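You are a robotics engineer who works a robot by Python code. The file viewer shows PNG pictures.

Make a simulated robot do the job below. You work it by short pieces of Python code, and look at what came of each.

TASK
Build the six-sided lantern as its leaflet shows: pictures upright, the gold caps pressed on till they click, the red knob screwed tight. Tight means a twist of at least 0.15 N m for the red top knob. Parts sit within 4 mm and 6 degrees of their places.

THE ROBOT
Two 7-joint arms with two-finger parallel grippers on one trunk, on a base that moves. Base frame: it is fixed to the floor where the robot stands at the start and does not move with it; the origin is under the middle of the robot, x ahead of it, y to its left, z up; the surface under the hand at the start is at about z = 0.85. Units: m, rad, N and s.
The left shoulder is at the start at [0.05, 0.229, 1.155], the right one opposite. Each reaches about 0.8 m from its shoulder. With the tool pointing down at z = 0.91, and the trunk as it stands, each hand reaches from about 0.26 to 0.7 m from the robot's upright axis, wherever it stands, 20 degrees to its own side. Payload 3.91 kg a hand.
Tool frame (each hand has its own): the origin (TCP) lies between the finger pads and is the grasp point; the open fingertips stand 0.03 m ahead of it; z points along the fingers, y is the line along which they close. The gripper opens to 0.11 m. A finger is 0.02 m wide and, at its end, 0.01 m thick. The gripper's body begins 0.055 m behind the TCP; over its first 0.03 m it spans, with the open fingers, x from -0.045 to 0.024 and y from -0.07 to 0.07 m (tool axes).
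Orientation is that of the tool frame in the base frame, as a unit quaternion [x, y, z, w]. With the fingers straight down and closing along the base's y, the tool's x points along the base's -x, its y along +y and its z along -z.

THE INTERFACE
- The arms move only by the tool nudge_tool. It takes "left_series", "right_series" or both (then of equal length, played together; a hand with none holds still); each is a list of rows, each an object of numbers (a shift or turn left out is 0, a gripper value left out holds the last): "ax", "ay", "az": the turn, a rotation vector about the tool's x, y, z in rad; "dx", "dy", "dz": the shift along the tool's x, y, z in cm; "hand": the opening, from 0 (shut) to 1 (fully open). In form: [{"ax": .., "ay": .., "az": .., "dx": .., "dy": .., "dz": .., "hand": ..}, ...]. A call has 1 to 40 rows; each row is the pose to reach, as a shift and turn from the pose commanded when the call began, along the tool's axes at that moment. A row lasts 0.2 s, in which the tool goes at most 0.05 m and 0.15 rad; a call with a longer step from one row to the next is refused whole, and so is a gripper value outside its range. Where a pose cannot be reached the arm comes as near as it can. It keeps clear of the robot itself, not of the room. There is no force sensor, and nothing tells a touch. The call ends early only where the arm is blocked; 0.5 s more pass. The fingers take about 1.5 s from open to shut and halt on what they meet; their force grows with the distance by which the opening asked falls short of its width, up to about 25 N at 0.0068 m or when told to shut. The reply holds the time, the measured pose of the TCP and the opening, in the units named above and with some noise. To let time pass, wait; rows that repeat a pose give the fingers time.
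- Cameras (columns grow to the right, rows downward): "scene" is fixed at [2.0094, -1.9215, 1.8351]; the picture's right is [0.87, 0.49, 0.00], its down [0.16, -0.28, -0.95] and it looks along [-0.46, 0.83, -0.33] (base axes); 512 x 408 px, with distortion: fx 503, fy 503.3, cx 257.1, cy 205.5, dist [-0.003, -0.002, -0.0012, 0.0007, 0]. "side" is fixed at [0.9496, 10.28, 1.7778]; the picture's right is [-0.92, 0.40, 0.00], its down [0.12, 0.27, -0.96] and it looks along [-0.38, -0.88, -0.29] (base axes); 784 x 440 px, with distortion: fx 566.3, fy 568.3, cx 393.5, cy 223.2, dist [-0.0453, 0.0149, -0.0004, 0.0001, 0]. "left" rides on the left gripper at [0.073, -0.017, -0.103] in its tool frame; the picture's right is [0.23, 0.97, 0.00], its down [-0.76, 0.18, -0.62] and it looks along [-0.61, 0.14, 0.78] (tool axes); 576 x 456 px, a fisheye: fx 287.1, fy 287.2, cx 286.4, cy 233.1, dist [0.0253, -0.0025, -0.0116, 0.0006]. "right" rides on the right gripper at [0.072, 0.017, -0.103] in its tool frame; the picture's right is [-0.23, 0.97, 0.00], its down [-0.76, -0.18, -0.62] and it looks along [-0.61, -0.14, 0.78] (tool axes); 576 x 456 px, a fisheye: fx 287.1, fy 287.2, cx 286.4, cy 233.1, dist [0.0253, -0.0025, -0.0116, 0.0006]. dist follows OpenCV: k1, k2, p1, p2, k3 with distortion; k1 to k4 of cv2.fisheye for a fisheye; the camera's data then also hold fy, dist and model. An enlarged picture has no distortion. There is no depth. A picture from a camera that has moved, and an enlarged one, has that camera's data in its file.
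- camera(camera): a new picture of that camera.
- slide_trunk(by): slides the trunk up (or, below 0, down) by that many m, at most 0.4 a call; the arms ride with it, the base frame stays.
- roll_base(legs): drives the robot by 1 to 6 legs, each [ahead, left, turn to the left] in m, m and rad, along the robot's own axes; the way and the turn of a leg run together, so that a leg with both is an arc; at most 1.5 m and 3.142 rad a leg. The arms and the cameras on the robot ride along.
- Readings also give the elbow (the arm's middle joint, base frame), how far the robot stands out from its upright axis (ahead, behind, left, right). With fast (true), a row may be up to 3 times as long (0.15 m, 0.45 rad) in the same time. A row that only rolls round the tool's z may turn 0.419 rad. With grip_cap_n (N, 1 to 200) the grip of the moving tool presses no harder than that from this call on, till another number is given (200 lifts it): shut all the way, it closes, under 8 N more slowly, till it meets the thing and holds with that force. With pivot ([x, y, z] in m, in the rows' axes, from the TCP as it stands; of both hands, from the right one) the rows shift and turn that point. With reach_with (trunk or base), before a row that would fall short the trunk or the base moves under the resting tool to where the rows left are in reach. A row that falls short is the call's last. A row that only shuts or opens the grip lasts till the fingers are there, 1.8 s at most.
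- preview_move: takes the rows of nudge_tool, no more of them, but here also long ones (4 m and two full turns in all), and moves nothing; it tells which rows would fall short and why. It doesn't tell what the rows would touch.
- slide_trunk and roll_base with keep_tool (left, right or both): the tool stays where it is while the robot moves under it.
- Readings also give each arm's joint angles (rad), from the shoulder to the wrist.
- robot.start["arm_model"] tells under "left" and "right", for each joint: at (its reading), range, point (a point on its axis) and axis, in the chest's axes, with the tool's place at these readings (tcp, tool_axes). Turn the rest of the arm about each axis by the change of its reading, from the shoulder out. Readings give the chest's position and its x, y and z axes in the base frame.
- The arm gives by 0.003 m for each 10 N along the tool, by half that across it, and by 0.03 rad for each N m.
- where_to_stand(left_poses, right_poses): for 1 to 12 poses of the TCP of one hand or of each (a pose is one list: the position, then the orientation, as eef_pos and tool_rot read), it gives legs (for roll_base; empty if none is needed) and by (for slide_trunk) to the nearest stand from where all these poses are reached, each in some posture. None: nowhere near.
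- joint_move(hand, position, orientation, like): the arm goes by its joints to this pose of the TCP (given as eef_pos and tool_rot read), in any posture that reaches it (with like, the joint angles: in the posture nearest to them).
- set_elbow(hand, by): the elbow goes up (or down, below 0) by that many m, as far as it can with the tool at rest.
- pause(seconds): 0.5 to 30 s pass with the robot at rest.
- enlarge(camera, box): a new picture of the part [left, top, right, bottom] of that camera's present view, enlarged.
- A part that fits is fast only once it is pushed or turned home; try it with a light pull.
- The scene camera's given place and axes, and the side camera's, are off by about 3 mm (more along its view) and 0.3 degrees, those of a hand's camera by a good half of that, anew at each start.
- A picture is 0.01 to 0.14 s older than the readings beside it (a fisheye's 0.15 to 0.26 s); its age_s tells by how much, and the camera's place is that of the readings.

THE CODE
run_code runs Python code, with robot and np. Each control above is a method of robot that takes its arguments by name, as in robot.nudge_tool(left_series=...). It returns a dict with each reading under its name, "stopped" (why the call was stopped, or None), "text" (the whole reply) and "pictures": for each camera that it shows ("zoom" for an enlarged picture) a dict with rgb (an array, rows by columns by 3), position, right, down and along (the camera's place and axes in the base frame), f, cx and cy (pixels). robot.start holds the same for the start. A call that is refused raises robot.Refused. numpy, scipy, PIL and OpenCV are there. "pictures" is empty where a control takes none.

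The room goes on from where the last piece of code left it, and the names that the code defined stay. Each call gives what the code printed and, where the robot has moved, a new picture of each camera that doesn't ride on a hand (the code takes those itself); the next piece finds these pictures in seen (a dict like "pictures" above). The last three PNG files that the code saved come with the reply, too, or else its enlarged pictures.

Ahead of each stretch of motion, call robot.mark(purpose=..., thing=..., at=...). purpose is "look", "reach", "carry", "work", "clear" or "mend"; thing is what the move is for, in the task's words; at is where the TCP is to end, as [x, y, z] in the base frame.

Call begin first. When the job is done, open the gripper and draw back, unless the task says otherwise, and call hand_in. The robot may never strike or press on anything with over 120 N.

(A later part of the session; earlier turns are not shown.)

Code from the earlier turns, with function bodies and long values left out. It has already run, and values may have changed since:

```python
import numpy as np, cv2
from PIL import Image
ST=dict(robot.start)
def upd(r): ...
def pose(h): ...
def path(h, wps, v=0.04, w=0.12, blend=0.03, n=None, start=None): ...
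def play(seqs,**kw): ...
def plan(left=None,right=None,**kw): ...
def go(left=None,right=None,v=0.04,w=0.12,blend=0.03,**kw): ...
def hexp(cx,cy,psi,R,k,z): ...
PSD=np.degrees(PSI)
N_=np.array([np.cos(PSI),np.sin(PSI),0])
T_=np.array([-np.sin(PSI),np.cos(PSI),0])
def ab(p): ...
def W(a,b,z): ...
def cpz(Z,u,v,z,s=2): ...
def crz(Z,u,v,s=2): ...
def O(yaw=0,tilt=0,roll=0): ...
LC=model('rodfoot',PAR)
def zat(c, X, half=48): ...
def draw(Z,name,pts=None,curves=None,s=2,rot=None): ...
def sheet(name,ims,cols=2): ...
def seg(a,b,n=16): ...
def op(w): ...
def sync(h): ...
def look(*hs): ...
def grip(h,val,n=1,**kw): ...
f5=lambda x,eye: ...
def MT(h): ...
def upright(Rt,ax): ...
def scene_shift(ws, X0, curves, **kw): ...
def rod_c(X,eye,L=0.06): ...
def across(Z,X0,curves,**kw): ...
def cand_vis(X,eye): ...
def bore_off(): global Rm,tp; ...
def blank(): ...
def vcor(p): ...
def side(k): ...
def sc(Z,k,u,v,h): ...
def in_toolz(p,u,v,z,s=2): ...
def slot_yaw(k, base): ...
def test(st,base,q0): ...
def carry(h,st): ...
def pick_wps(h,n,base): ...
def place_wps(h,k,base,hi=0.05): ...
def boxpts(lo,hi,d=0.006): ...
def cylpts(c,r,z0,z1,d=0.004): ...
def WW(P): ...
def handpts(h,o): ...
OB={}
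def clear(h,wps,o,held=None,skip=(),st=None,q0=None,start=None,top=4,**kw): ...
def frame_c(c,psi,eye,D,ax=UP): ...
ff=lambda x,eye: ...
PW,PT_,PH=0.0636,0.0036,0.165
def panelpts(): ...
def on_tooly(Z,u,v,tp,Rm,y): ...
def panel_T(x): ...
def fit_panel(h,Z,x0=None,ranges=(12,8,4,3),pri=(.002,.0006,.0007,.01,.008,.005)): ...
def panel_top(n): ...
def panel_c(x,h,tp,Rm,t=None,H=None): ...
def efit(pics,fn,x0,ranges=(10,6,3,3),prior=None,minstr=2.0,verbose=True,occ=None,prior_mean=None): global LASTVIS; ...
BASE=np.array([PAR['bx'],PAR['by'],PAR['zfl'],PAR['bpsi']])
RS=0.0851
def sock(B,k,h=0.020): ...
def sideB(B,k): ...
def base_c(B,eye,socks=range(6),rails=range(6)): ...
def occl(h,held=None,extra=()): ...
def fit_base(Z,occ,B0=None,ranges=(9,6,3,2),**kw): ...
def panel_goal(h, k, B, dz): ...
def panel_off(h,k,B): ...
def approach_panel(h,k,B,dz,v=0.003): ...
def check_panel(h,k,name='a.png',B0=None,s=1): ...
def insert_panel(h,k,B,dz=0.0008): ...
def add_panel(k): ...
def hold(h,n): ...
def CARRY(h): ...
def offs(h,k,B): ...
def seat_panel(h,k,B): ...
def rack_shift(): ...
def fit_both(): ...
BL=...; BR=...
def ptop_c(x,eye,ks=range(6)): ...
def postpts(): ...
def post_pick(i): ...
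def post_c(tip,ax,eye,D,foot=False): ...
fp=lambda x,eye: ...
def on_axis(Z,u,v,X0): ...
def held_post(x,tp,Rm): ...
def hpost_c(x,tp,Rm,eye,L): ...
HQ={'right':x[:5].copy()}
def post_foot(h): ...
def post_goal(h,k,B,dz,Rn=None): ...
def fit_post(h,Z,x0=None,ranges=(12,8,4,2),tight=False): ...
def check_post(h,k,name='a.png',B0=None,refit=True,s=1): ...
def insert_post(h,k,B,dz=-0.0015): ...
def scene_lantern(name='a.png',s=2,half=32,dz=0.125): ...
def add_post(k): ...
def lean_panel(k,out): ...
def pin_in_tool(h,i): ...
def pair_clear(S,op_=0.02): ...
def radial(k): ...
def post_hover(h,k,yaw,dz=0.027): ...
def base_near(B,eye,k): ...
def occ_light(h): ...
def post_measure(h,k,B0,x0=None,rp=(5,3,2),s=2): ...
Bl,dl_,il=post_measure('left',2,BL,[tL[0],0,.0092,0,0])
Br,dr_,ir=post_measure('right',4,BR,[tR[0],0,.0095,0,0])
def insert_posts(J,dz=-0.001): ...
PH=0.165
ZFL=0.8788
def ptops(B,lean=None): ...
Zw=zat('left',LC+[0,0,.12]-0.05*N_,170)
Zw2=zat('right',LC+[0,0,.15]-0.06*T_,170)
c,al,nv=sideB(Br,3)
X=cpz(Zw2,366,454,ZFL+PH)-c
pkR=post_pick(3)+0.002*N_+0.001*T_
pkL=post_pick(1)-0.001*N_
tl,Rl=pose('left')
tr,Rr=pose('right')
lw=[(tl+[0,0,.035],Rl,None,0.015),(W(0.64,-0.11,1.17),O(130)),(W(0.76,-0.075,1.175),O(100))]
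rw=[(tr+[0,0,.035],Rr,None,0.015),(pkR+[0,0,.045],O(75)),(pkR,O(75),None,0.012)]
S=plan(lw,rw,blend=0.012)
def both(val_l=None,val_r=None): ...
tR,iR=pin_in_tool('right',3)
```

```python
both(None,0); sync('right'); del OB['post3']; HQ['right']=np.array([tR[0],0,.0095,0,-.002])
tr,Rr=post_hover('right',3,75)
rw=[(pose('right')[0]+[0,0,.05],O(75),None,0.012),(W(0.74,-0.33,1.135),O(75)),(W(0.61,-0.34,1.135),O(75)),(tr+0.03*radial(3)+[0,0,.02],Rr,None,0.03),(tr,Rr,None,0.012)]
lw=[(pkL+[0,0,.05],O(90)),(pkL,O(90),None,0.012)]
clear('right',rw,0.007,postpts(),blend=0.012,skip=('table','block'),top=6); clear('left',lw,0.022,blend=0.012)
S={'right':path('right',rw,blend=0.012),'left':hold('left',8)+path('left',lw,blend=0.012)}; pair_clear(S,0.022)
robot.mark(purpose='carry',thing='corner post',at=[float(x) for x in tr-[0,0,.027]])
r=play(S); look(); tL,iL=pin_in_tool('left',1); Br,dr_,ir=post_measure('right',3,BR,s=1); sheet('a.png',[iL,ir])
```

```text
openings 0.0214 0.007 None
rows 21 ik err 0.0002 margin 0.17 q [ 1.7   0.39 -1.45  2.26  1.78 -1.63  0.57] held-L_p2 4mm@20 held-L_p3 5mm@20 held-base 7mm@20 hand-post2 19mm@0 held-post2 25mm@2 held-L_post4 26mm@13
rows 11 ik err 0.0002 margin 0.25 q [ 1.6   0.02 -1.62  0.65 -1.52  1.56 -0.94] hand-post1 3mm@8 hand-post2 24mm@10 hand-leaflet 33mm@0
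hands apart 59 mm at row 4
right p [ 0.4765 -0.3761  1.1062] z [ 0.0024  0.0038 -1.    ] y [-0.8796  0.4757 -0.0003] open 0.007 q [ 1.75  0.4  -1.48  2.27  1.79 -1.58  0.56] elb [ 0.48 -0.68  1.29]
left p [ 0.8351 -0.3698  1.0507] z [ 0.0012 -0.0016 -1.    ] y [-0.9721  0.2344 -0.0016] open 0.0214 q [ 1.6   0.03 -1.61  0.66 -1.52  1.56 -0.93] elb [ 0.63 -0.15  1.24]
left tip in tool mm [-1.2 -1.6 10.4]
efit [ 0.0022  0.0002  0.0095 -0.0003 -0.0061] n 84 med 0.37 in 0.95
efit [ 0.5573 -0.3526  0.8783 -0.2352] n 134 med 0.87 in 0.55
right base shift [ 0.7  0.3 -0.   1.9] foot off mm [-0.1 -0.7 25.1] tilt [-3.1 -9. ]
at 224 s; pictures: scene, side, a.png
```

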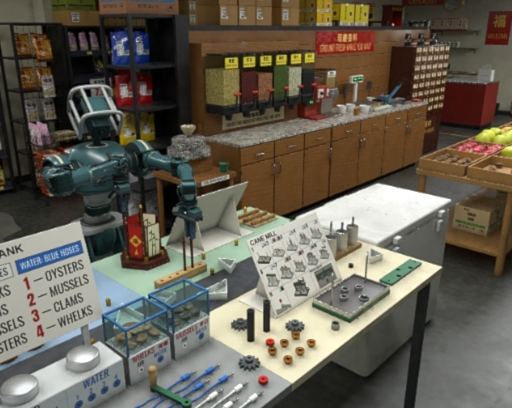

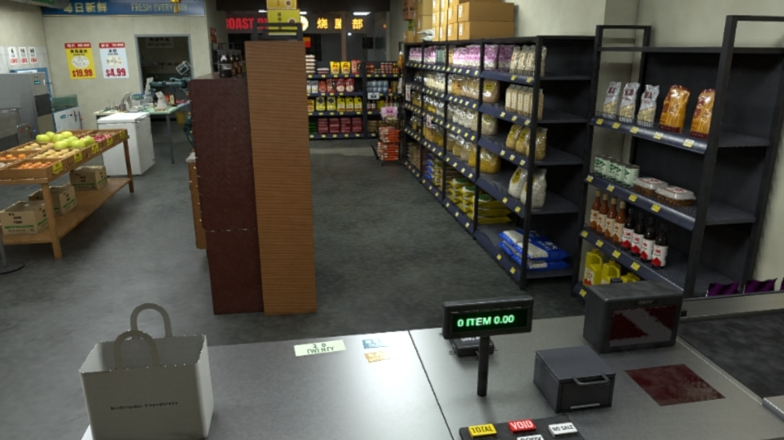

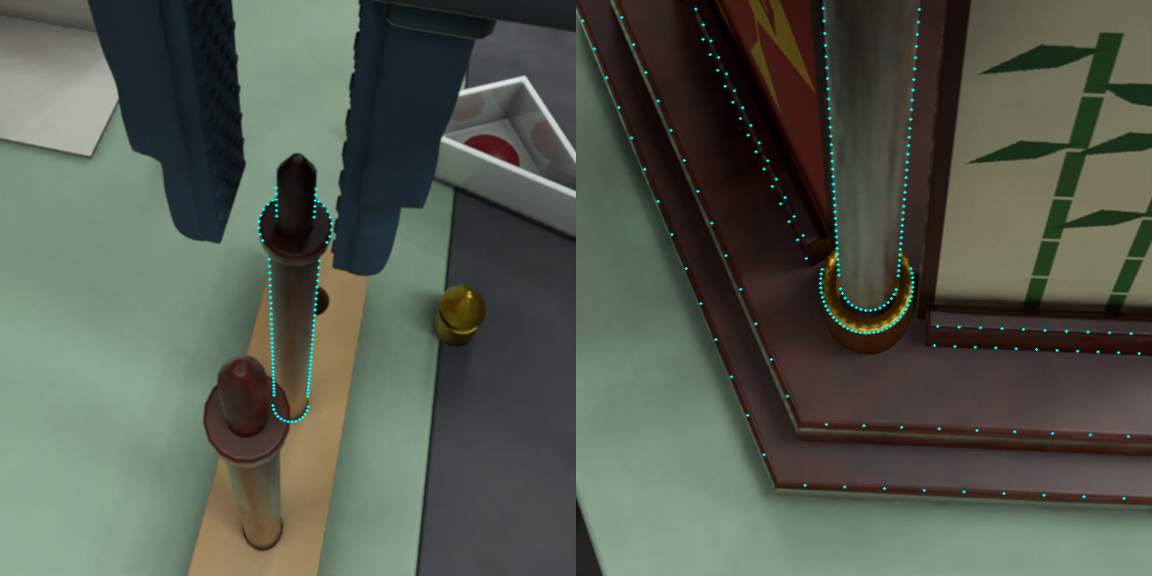

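```python
r=insert_posts({'right':(3,Br)})
robot.mark(purpose='reach',thing='corner post',at=[float(x) for x in pkL])
zok=abs(pose('right')[0][2]-1.080)<0.002
if zok:
    add_post(3); both(0,op(0.022)); sync('left'); sync('right'); del OB['post1']; HQ['left']=np.array([tL[0],0,.0095,0,-.002])
    FC=np.array([0.4591,-0.7096,0.8625]); FPSI=0.451; fy=np.degrees(FPSI)+30-PSD+30; print('frame yaw',fy)
    OB['frame']=np.vstack([seg(hexp(*FC[:2],FPSI,RS,k,FC[2]),hexp(*FC[:2],FPSI,RS,k+1,FC[2]),20) for k in range(6)])
    tl,Rl=post_hover('left',1,90)
    lw=[(pose('left')[0]+[0,0,.05],O(90),None,0.012),(W(0.76,-0.112,1.165),O(90)),(tl+0.028*radial(1)+[0,0,.03]+0.01*N_,Rl),(tl,Rl,None,0.012)]
    fh=np.r_[FC[:2],0.935]
    rw=[(pose('right')[0]+[0,0,.035],O(75),None,0.015),(W(0.57,-0.40,1.11),O(85),op(0.075)),(fh+[0,0,.04],O(fy)),(fh,O(fy),None,0.02)]
    clear('left',lw,0.007,postpts(),blend=0.01,skip=('table','block'),top=6); clear('right',rw,0.022,blend=0.015)
    S=plan(lw,rw,blend=0.012); pair_clear(S,0.022)
```

```text
right p [ 0.4776 -0.3741  1.0803] z [-0.0031 -0.0065 -1.    ] y [-0.8796  0.4757 -0.0004] open 0.007 q [ 1.71  0.38 -1.54  2.27  1.72 -1.56  0.57] elb [ 0.48 -0.67  1.28]
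right err mm [0.6 0.2 1. ] rot [ 1.7  3.  -0.7] z read 1.0797779070260163 1.0803
openings 0.0068 0.0218 None
frame yaw 99.46426729929156
rows 17 ik err 0.0002 margin 0.27 q [ 1.74  0.6  -1.52  2.15 -1.38  1.61 -0.01] held-L_p1 3mm@16 held-L_p0 6mm@16 held-base 7mm@16 hand-post2 22mm@0 held-post2 26mm@0 held-leaflet 33mm@11
rows 16 ik err 0.0001 margin 0.08 q [ 1.32  1.47 -1.69  2.13  1.34 -1.27 -1.04] hand-L_post3 6mm@0 hand-L_p3 9mm@0 hand-L_p2 10mm@0 hand-L_post4 19mm@4
hands apart 163 mm at row 0
at 227 s; pictures: scene, side, b.png
```

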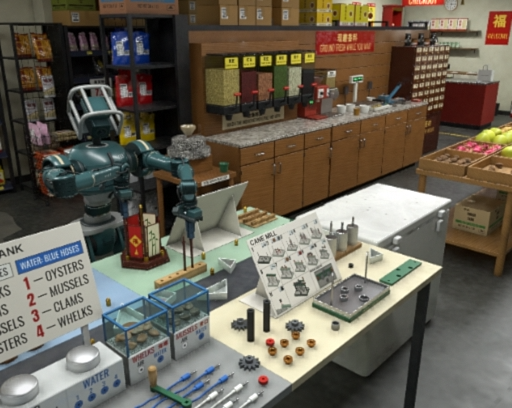

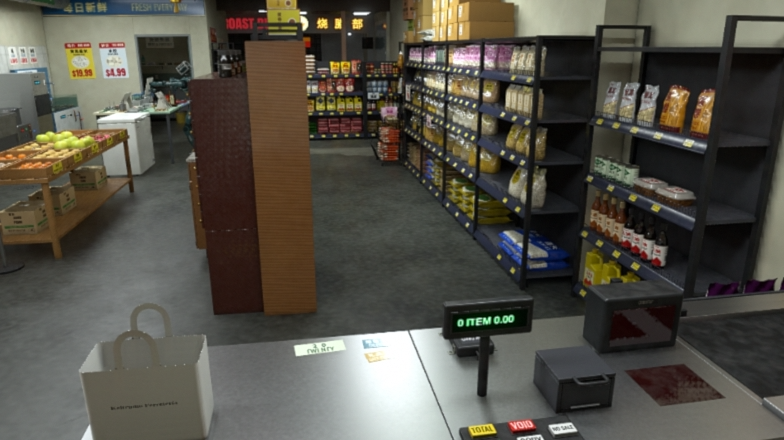

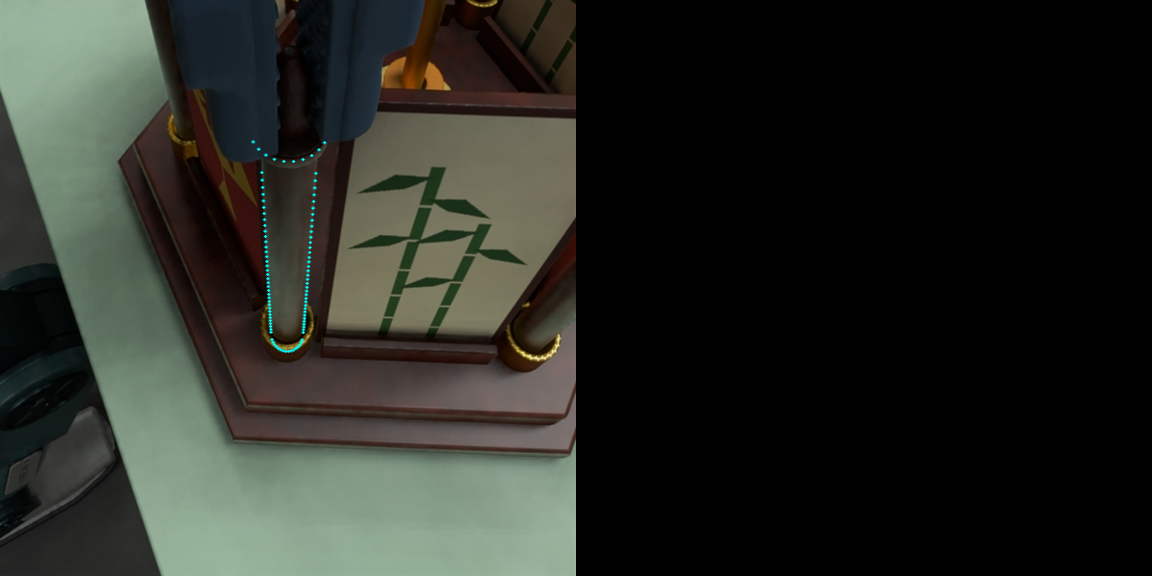

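```python
def pinch_pose(h,k): 
    B=BL if h=='left' else BR; return np.r_[sideB(B,k)[0][:2],1.056],O(slot_yaw(k,90))
pp,Rp_=pinch_pose('right',3)
rw=[(pose('right')[0]+[0,0,.035],O(75),None,0.015),(pp+[0,0,.055],Rp_,op(0.032)),(pp,Rp_,None,0.015)]
clear('right',rw,0.022,blend=0.008,top=6)
robot.mark(purpose='mend',thing='leaning bamboo picture panel',at=[float(x) for x in pp])
r=go(right=rw,blend=0.008); look(); tp,Rm=pose('right')
Z=zat('right',sideB(BASE,3)[0]+[0,0,.10],110); B=fit_base(Z,occ_light('right'),BR); c,al,nv=sideB(B,3); print('tcp across',(tp-c)@nv*1000,'along',(tp-c)@al*1000); draw(Z,'a.png',ptops(B),s=1)
```

```text
rows 19 ik err 0.0001 margin 0.25 q [ 1.55  0.5  -1.5   2.23  1.59 -1.63 -0.89] hand-L_post3 6mm@0 hand-L_p3 8mm@18 hand-rod 8mm@18 hand-L_p2 10mm@0 hand-L_post4 26mm@18 hand-L_p4 35mm@18
right p [ 0.5049 -0.4061  1.0558] z [ 0.0015  0.0037 -1.    ] y [-0.6921 -0.7218 -0.0037] open 0.032 q [ 1.56  0.5  -1.5   2.23  1.6  -1.62 -0.89] elb [ 0.46 -0.7   1.23]
efit [ 0.558  -0.3512  0.8784 -0.235 ] n 116 med 0.67 in 0.69
tcp across 1.5311610056329163 along 1.0266898867349923
at 232 s; pictures: scene, side, a.png
```

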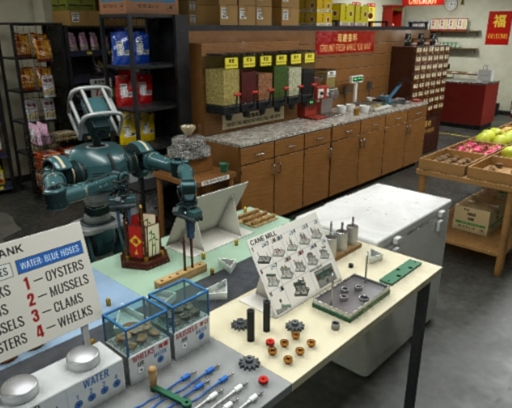

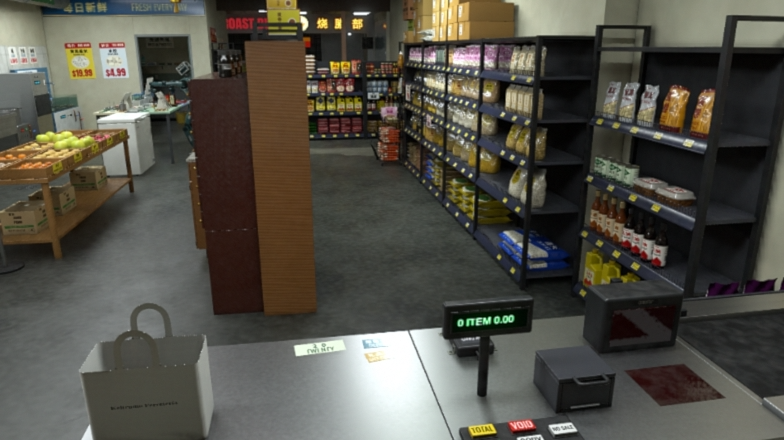

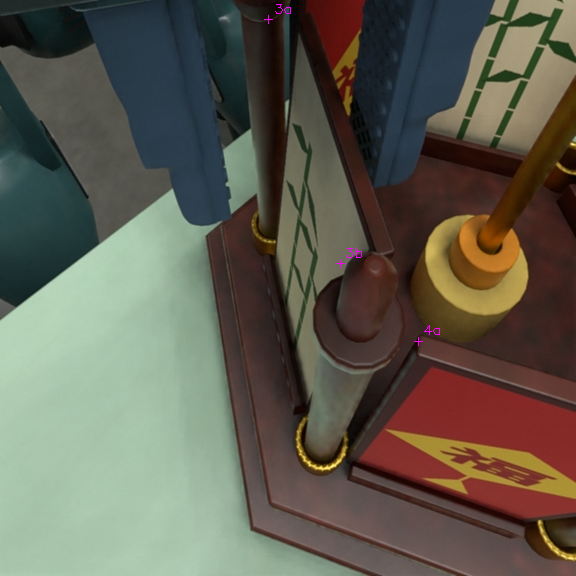

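```python
def pinch(h,shift):
    tp,Rm=pose(h); d=Rm.inv().apply(shift)*100; row=dict(dx=float(d[0]),dy=float(d[1]),dz=float(d[2]))
    r=upd(robot.nudge_tool(**{h+'_series':[dict(row,hand=op(0.018)),dict(row,hand=op(0.0025))]})); print('pinched',r[h+'_opening']); grip(h,op(0.022)); sync(h)
pinch('right',-0.0012*nv); lean_panel(3,0)
tp,Rm=pose('right'); Z=zat('right',sideB(BASE,3)[0]+[0,0,.10],110); B=fit_base(Z,occ_light('right'),BR); draw(Z,'b.png',ptops(B),s=1)
rw=[(tp+[0,0,.055],Rm,None,0.018),(W(0.63,-0.43,1.11),O(115),op(0.075)),(fh+[0,0,.04],O(fy)),(fh,O(fy),None,0.02)]
clear('right',rw,0.022,blend=0.012)
S={'right':path('right',rw,blend=0.012),'left':path('left',lw,blend=0.01)}; pair_clear(S,0.03)
robot.mark(purpose='carry',thing='corner post',at=[float(x) for x in tl-[0,0,.027]])
r=play(S); look(); Bl,dl_,il=post_measure('left',1,BL); Image.fromarray(il).save('a.png')
```

```text
pinched 0.0037
opening 0.0218 None
efit [ 0.5568 -0.3524  0.8782 -0.2355] n 114 med 0.52 in 0.74
rows 18 ik err 0.0000 margin 0.25 q [ 1.29  1.47 -1.65  2.13  1.35 -1.28 -1.04] hand-L_p3 8mm@0 hand-rod 8mm@0 hand-L_post4 10mm@5 hand-L_post3 26mm@0
hands apart 157 mm at row 3
right p [ 0.4593 -0.711   0.9367] z [ 0.0028 -0.0001 -1.    ] y [-0.9976  0.0693 -0.0028] open 0.0751 q [ 1.22  1.47 -1.59  2.13  1.34 -1.28 -1.04] elb [ 0.19 -0.82  1.22]
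left p [ 0.5745 -0.2696  1.1089] z [-0.0088 -0.0018 -1.    ] y [-0.9717  0.2359  0.0081] open 0.0068 q [ 1.75  0.6  -1.53  2.14 -1.36  1.61 -0.01] elb [0.62 0.02 1.29]
efit [-0.0005  0.0002  0.0095  0.0009 -0.0023] n 82 med 0.28 in 0.89
efit [ 0.555  -0.3533  0.8783 -0.2363] n 77 med 0.51 in 0.94
left base shift [-1.5 -0.4  0.   0.8] foot off mm [-4.1  0.1 28.2] tilt [ 5.2 -0.6]
at 238 s; pictures: scene, side, b.png, a.png
```

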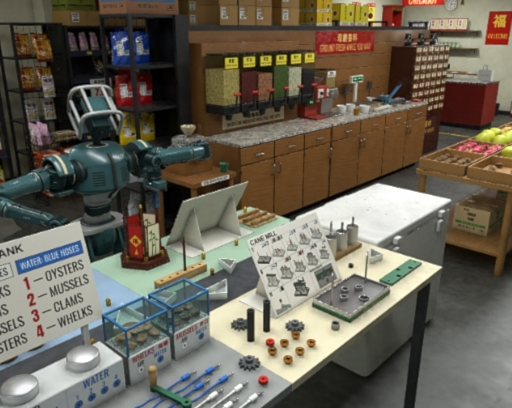

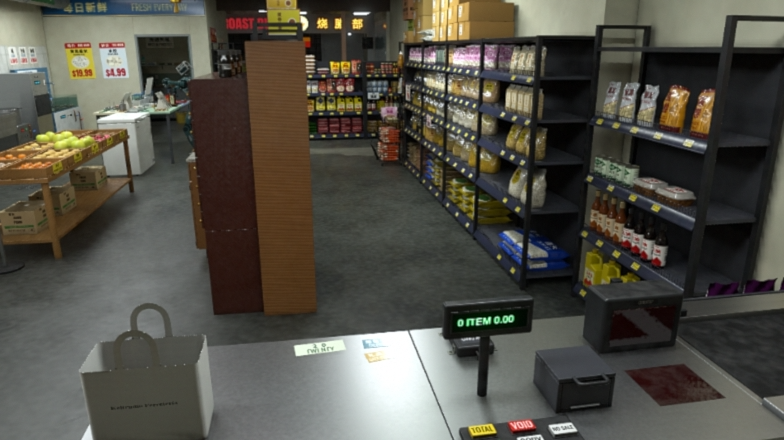

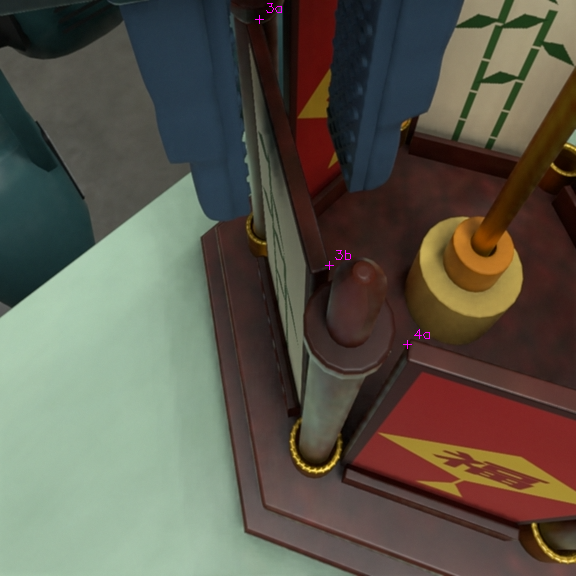

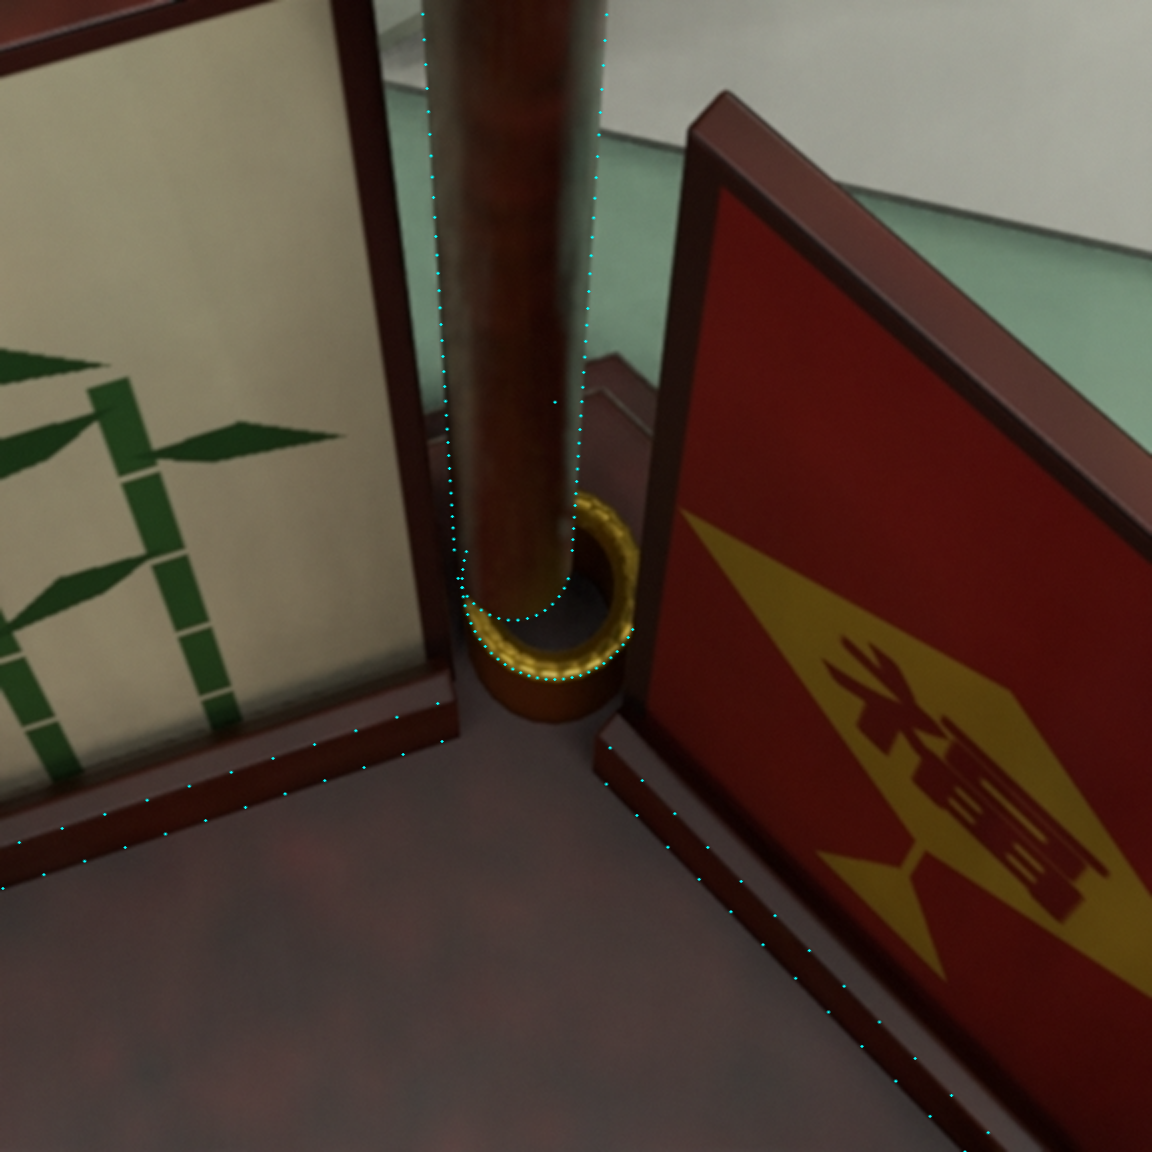

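```python
def seat_post(h,k,B,d):
    for i in range(3):
        if np.linalg.norm(d[:2])<0.0016: break
        if i==2: print('not lined up'); return False
        tg,Rt=post_goal(h,k,B,min(d[2],0.0245)); go(**{h:[(tg,Rt)]},v=0.003); look(); B,d,im=post_measure(h,k,B,s=1); Image.fromarray(im).save('a.png')
    insert_posts({h:(k,B)}); return abs(pose(h)[0][2]-1.080)<0.0025
ok=seat_post('left',1,Bl,dl_); print(ok)
```

```text
left p [ 0.5765 -0.2703  1.1057] z [-0.0088 -0.0018 -1.    ] y [-0.9717  0.2359  0.0081] open 0.0068 q [ 1.74  0.6  -1.54  2.14 -1.37  1.6  -0.02] elb [0.62 0.02 1.28]
efit [-0.0003  0.0002  0.0095  0.0003 -0.0031] n 82 med 0.21 in 0.93
efit [ 0.5557 -0.3536  0.8783 -0.2367] n 76 med 0.51 in 0.84
left base shift [-0.8 -0.6  0.   0.4] foot off mm [-1.6  0.2 24.6] tilt [ 6.6 -1.2]
left p [ 0.576  -0.2702  1.1056] z [ 0.0037 -0.0047 -1.    ] y [-0.9721  0.2344 -0.0047] open 0.0068 q [ 1.74  0.6  -1.54  2.15 -1.38  1.6  -0.01] elb [0.62 0.02 1.28]
efit [-0.0003  0.0001  0.0095 -0.0003 -0.0031] n 80 med 0.23 in 0.97
efit [ 0.5552 -0.3521  0.8783 -0.2365] n 77 med 0.45 in 0.96
left base shift [-1.3  0.8  0.   0.6] foot off mm [ 0.4 -0.4 24.4] tilt [-6.  0.]
left p [ 0.5768 -0.2698  1.0807] z [ 0.0037 -0.0047 -1.    ] y [-0.9721  0.2344 -0.0047] open 0.0068 q [ 1.7   0.6  -1.57  2.16 -1.45  1.57 -0.01] elb [0.62 0.03 1.27]
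left err mm [-0.4 -1.2  0.6] rot [ 3.4  0.7 -0.5] z read 1.0793593905226724 1.0807
True
at 243 s; pictures: scene, side, a.png, b.png
```

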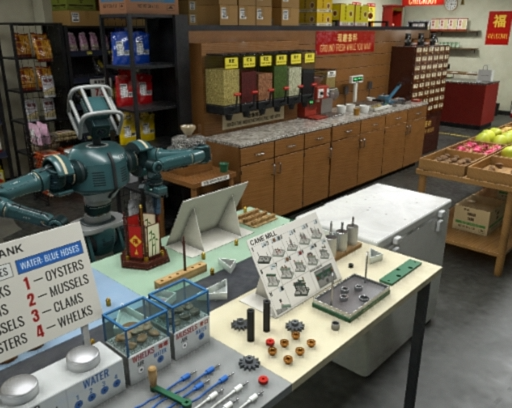

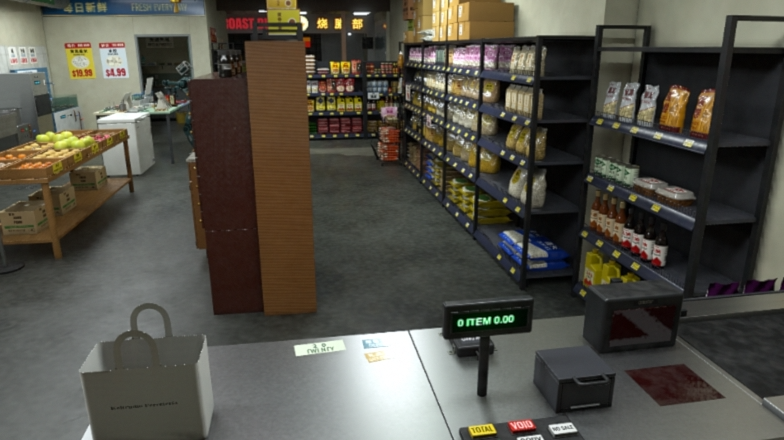

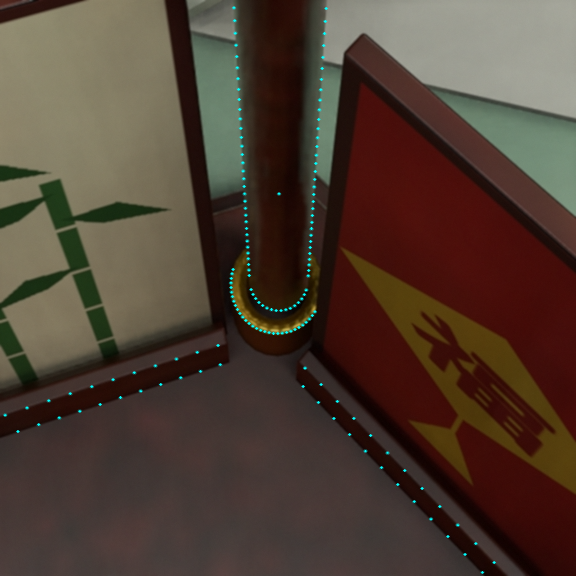

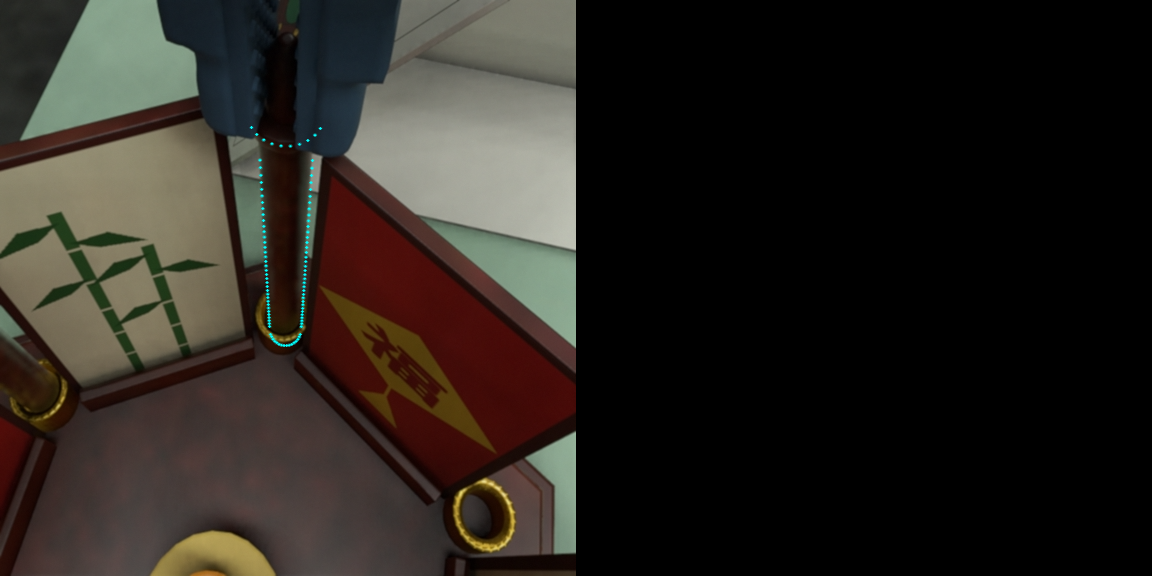

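```python
import inspect
print(pose('left'), pose('right'))
print(list(OB.keys()))
```

```text
(array([ 0.5748, -0.2708,  1.0794]), Rotation.from_matrix(array([[-0.2353, -0.9719,  0.0027],
                            [-0.9719,  0.2353, -0.0046],
                            [ 0.0039, -0.0037, -1.    ]]))) (array([ 0.459 , -0.7102,  0.9361]), Rotation.from_matrix(array([[-0.0703, -0.9975,  0.0021],
                            [-0.9975,  0.0703, -0.0013],
                            [ 0.0011, -0.0022, -1.    ]])))
['rod', 'candle', 'base', 'leaflet', 'rack', 'post2', 'block', 'table', 'mill', 'c4', 'L_p0', 'L_p4', 'L_p2', 'L_p5', 'L_p1', 'L_p3', 'L_post5', 'L_post2', 'L_post4', 'L_post3', 'frame']
at 243 s; pictures: none, as the robot has not moved
```

```python
add_post(1)
scene_lantern('a.png')
print(BL,BR,BASE)
print(pinch_pose('left',1), slot_yaw(1,90), slot_yaw(5,90))
```

```text
[ 0.5548 -0.3527  0.8783 -0.2371] [ 0.5576 -0.3529  0.8783 -0.2351] [ 0.5566 -0.3529  0.8783 -0.2371]
(array([ 0.5339, -0.282 ,  1.056 ]), Rotation.from_matrix(array([[-0.9594, -0.2819,  0.    ],
                            [-0.2819,  0.9594,  0.    ],
                            [-0.    ,  0.    , -1.    ]]))) 30 90
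at 243 s; pictures: a.png
```

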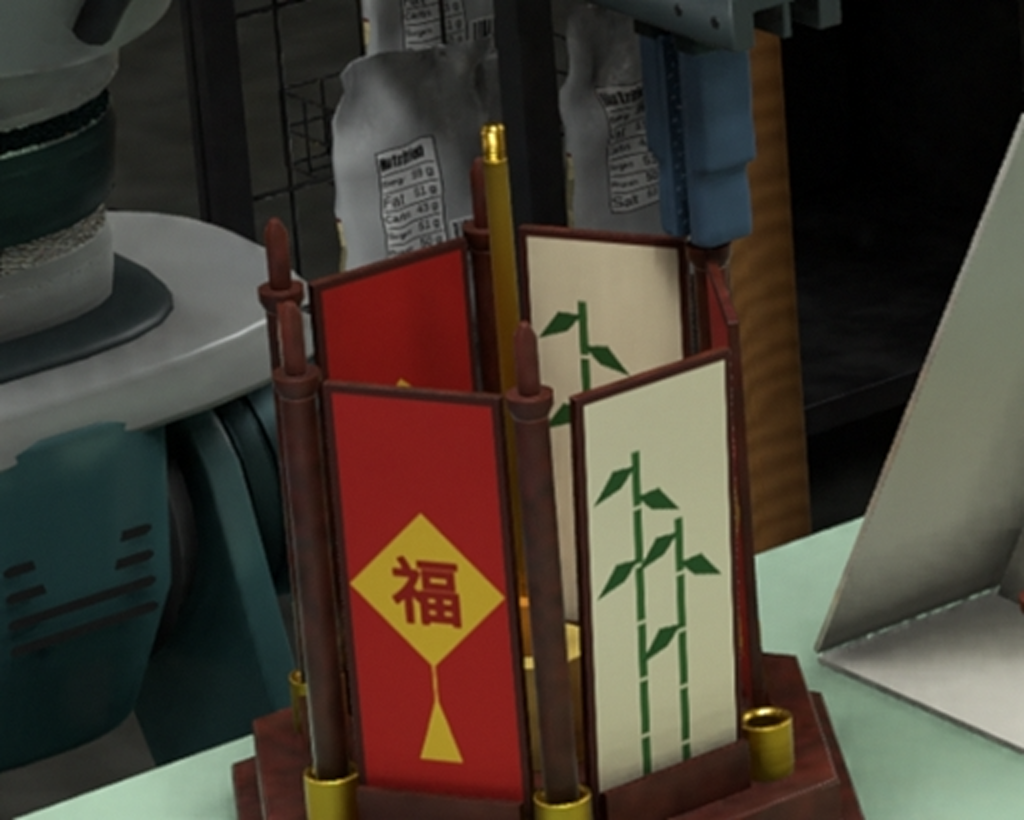

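```python
tp,Rm=pose('left'); pp,Rp=pinch_pose('left',1)
wl=[(tp+[0,0,0.036],Rm,op(0.022),0.015),(pp+[0,0,0.058],Rp,op(0.032)),(pp+[0,0,0.012],Rp,op(0.032),0.015)]
clear('left',wl,0.022,top=8,blend=0.008)
```

```text
rows 17 ik err 0.0001 margin 0.27 q [ 1.62  0.52 -1.53  2.25 -1.49  1.59 -0.88] hand-L_post1 6mm@0 hand-L_p1 7mm@16 hand-L_p0 9mm@0 hand-rod 15mm@16 hand-L_post2 27mm@16 hand-L_p2 35mm@16
at 243 s; pictures: none, as the robot has not moved
```

```python
robot.mark(purpose='clear',thing='post',at=list(map(float,tp+[0,0,0.036])))
grip('left',op(0.022)); sync('left')
robot.mark(purpose='reach',thing='bamboo panel',at=list(map(float,pp)))
tp,Rm=pose('left')
wl=[(tp+[0,0,0.036],Rm,op(0.022),0.015),(pp+[0,0,0.058],Rp,op(0.032)),(pp+[0,0,0.03],Rp,op(0.032),0.015)]
go(left=wl,blend=0.008); look()
tp,Rm=pose('left')
Z=zat('left',pp-[0,0,0.03],110)
B=BL
draw(Z,'a.png',pts={k:v for k,v in ptops(BL).items() if k[0] in '012'}|{'s1':sock(BL,1,0)+[0,0,0.19-0.0],},s=2)
scene_lantern('b.png')
```

```text
opening 0.0215 None
left p [ 0.5355 -0.2829  1.086 ] z [-0.0025  0.0037 -1.    ] y [-0.2811  0.9597  0.0042] open 0.0312 q [ 1.66  0.52 -1.49  2.23 -1.44  1.62 -0.89] elb [0.63 0.   1.26]
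at 247 s; pictures: scene, side, a.png, b.png
```

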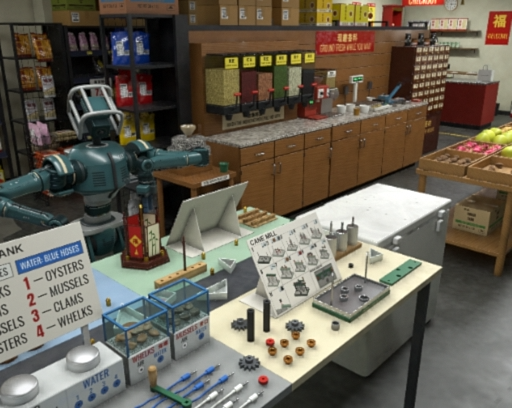

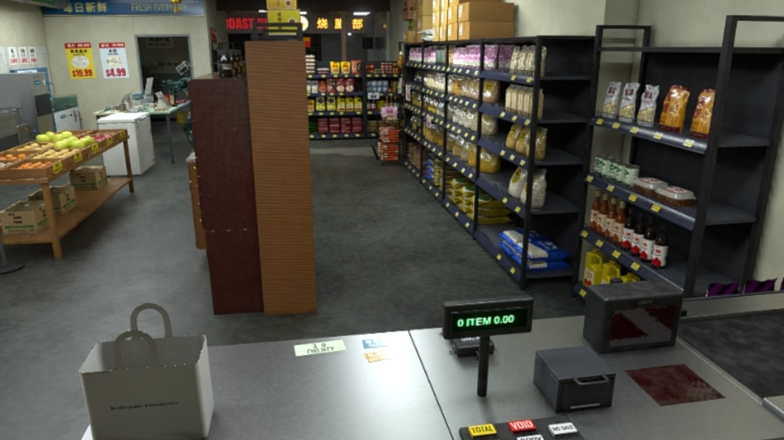

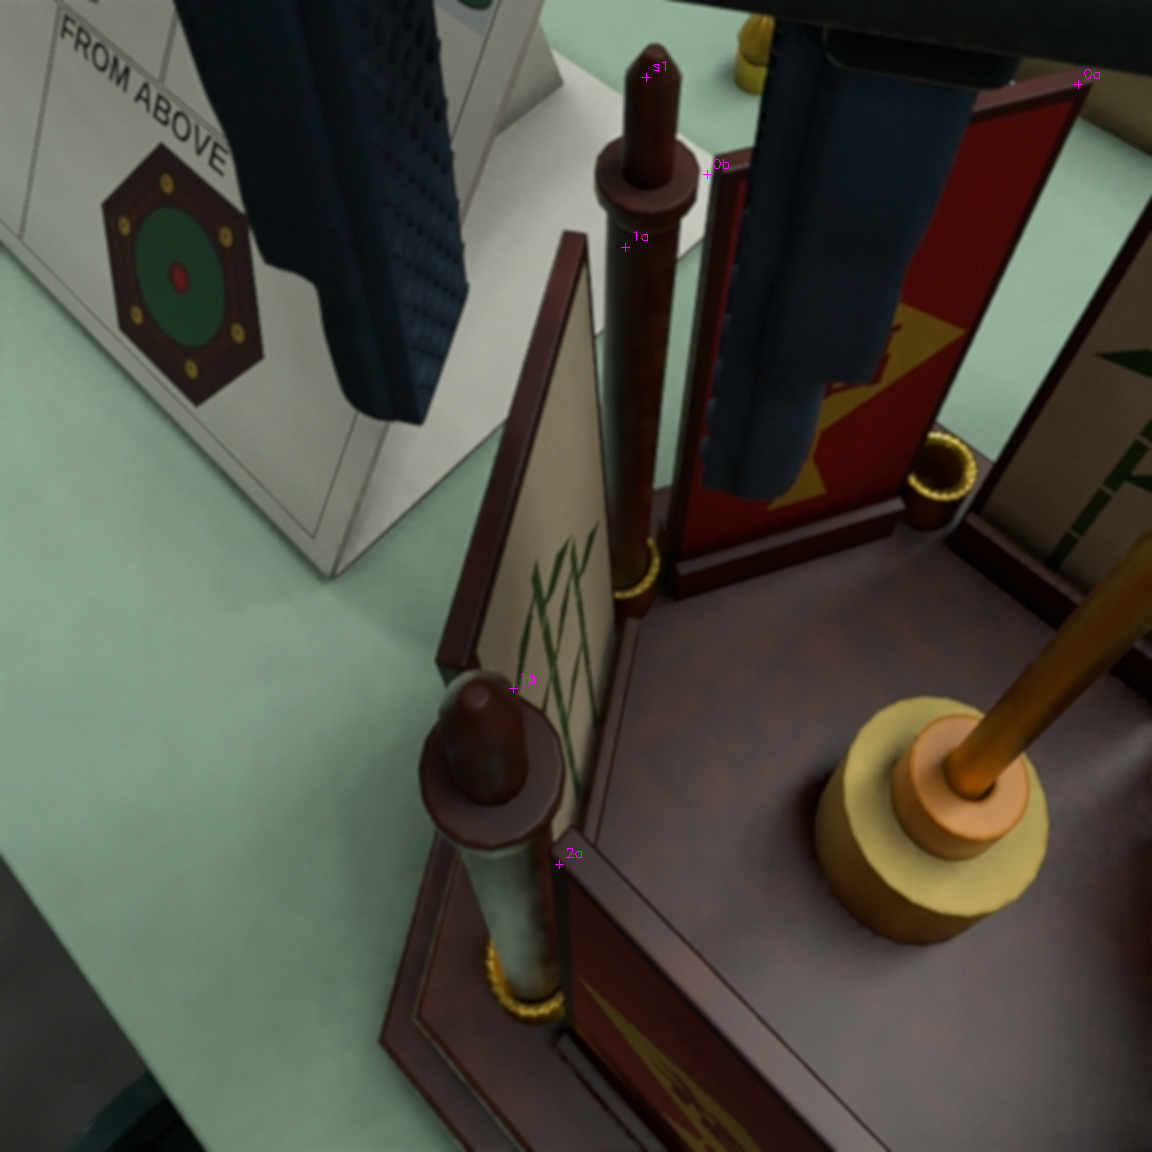

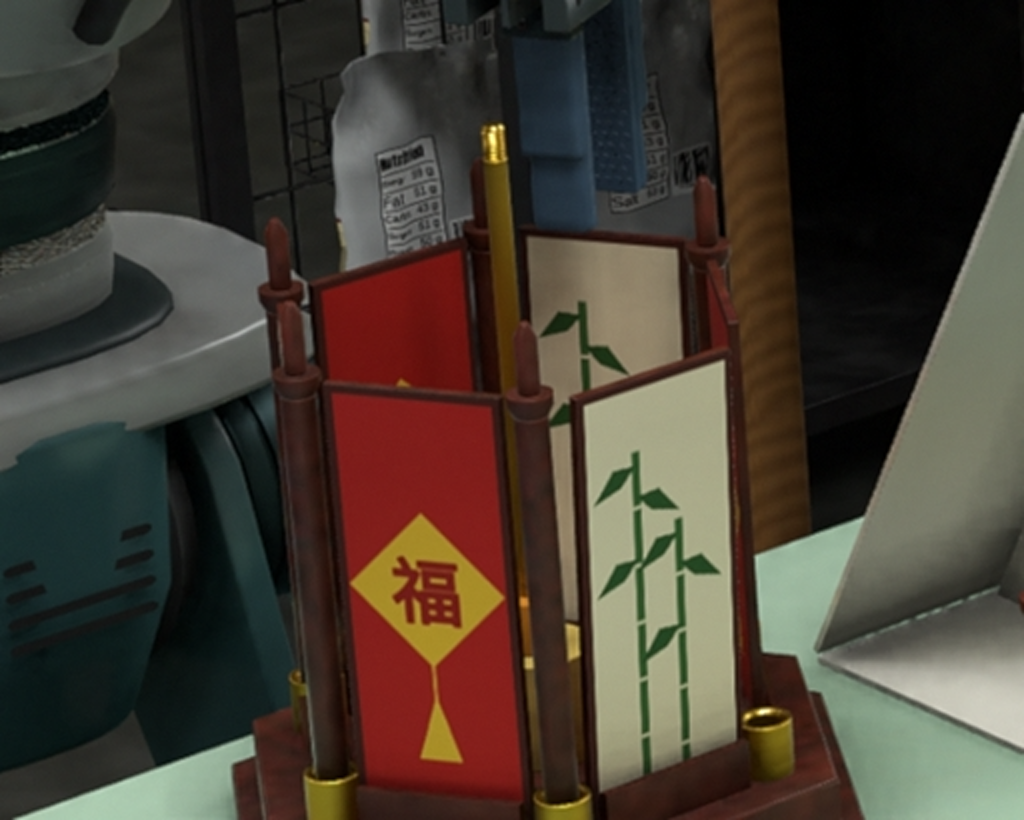

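```python
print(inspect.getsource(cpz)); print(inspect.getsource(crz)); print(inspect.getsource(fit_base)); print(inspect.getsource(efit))
c1_=cpz(Z,648,180,1.0467); c2_=cpz(Z,491,773,1.0467)
print(c1_,c2_,sock(BL,1),sock(BL,2),np.linalg.norm(c1_-c2_))
mid=(c1_+c2_)/2; nv=sideB(BL,1)[2]
print('mid-pp along nv',(mid-pp)@nv,'tcp',(tp-pp)@nv)
for uv in [(577,233),(455,667)]: print((cpz(Z,*uv,1.044)-mid)@nv)
B=fit_base(Z,occ_light('left'),BL); print(B,(sideB(B,1)[0]-pp)@nv)
```

```text
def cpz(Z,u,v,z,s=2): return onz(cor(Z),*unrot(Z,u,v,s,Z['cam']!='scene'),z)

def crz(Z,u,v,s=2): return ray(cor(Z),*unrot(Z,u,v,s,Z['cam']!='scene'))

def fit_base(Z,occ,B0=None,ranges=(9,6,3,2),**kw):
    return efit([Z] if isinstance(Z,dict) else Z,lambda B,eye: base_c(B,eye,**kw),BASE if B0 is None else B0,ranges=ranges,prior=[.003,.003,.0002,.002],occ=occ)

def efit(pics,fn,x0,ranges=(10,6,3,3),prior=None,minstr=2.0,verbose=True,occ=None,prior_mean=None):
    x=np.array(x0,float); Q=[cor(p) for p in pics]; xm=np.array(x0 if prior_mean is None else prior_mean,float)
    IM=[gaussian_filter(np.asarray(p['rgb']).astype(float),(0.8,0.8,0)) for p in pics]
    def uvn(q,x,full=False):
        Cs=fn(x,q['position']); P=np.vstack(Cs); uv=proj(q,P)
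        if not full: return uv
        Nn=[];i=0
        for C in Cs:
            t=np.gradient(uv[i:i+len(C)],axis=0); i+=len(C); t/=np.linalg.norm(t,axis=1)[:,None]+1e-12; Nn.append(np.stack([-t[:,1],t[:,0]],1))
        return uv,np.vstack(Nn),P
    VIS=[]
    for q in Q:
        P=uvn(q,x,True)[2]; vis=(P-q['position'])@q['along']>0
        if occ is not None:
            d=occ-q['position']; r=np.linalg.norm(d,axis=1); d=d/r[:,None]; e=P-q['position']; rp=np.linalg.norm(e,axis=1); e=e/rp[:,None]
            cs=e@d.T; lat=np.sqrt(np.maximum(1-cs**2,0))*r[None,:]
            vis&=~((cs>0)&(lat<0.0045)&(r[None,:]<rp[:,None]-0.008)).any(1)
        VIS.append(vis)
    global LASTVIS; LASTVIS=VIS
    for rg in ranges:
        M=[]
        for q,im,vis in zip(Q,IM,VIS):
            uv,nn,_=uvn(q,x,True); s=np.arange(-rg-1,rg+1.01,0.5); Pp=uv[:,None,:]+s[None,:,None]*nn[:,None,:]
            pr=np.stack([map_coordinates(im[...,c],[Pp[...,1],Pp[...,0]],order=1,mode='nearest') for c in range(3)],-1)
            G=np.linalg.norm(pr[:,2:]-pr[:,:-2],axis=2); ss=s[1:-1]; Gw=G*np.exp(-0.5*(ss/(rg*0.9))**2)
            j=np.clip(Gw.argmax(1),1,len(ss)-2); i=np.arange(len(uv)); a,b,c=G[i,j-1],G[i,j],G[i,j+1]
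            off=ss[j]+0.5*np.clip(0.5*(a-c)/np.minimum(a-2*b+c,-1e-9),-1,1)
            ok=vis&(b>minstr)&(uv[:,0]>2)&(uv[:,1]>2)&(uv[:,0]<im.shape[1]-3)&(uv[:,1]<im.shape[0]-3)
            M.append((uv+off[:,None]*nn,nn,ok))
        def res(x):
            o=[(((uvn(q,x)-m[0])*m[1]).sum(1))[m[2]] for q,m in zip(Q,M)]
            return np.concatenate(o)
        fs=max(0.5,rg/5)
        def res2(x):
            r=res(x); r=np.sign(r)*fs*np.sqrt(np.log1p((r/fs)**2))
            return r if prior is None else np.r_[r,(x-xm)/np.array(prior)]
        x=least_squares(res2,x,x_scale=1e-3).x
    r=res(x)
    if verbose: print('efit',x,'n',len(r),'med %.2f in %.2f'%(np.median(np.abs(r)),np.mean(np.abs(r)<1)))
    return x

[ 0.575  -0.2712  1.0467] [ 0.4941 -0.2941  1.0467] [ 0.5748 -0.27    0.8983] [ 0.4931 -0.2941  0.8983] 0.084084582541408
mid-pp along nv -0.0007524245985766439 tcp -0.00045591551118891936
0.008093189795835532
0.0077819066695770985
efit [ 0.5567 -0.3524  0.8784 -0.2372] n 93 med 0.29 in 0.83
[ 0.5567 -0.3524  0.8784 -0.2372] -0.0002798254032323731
at 247 s; pictures: none, as the robot has not moved
```

```python
tp,Rm=pose('left')
robot.mark(purpose='reach',thing='bamboo panel',at=list(map(float,tp-[0,0,.03])))
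go(left=[(np.r_[tp[:2],1.056],Rp)],v=0.015)
robot.mark(purpose='work',thing='bamboo panel',at=list(map(float,tp-[0,0,.03])))
sync('left'); t2,_=pose('left'); print((t2-pp)@nv)
pinch('left',np.zeros(3))
look(); Z=zat('left',pp-[0,0,0.03],110); draw(Z,'a.png',pts={k:v for k,v in ptops(BL).items() if k[0] in '012'},s=2)
lean_panel(1,0)
print(ab(post_pick(2)), ST['left_joint angles'])
```

```text
left p [ 0.5352 -0.2825  1.0548] z [ 0.0025 -0.0037 -1.    ] y [-0.2792  0.9602 -0.0042] open 0.0312 q [ 1.6   0.52 -1.57  2.25 -1.54  1.57 -0.89] elb [0.63 0.   1.24]
-0.0009516832650666378
pinched 0.003
opening 0.0221 None
[ 0.9003 -0.2029  1.05  ] [1.602, 0.524, -1.566, 2.25, -1.539, 1.569, -0.887]
at 251 s; pictures: scene, side, a.png
```

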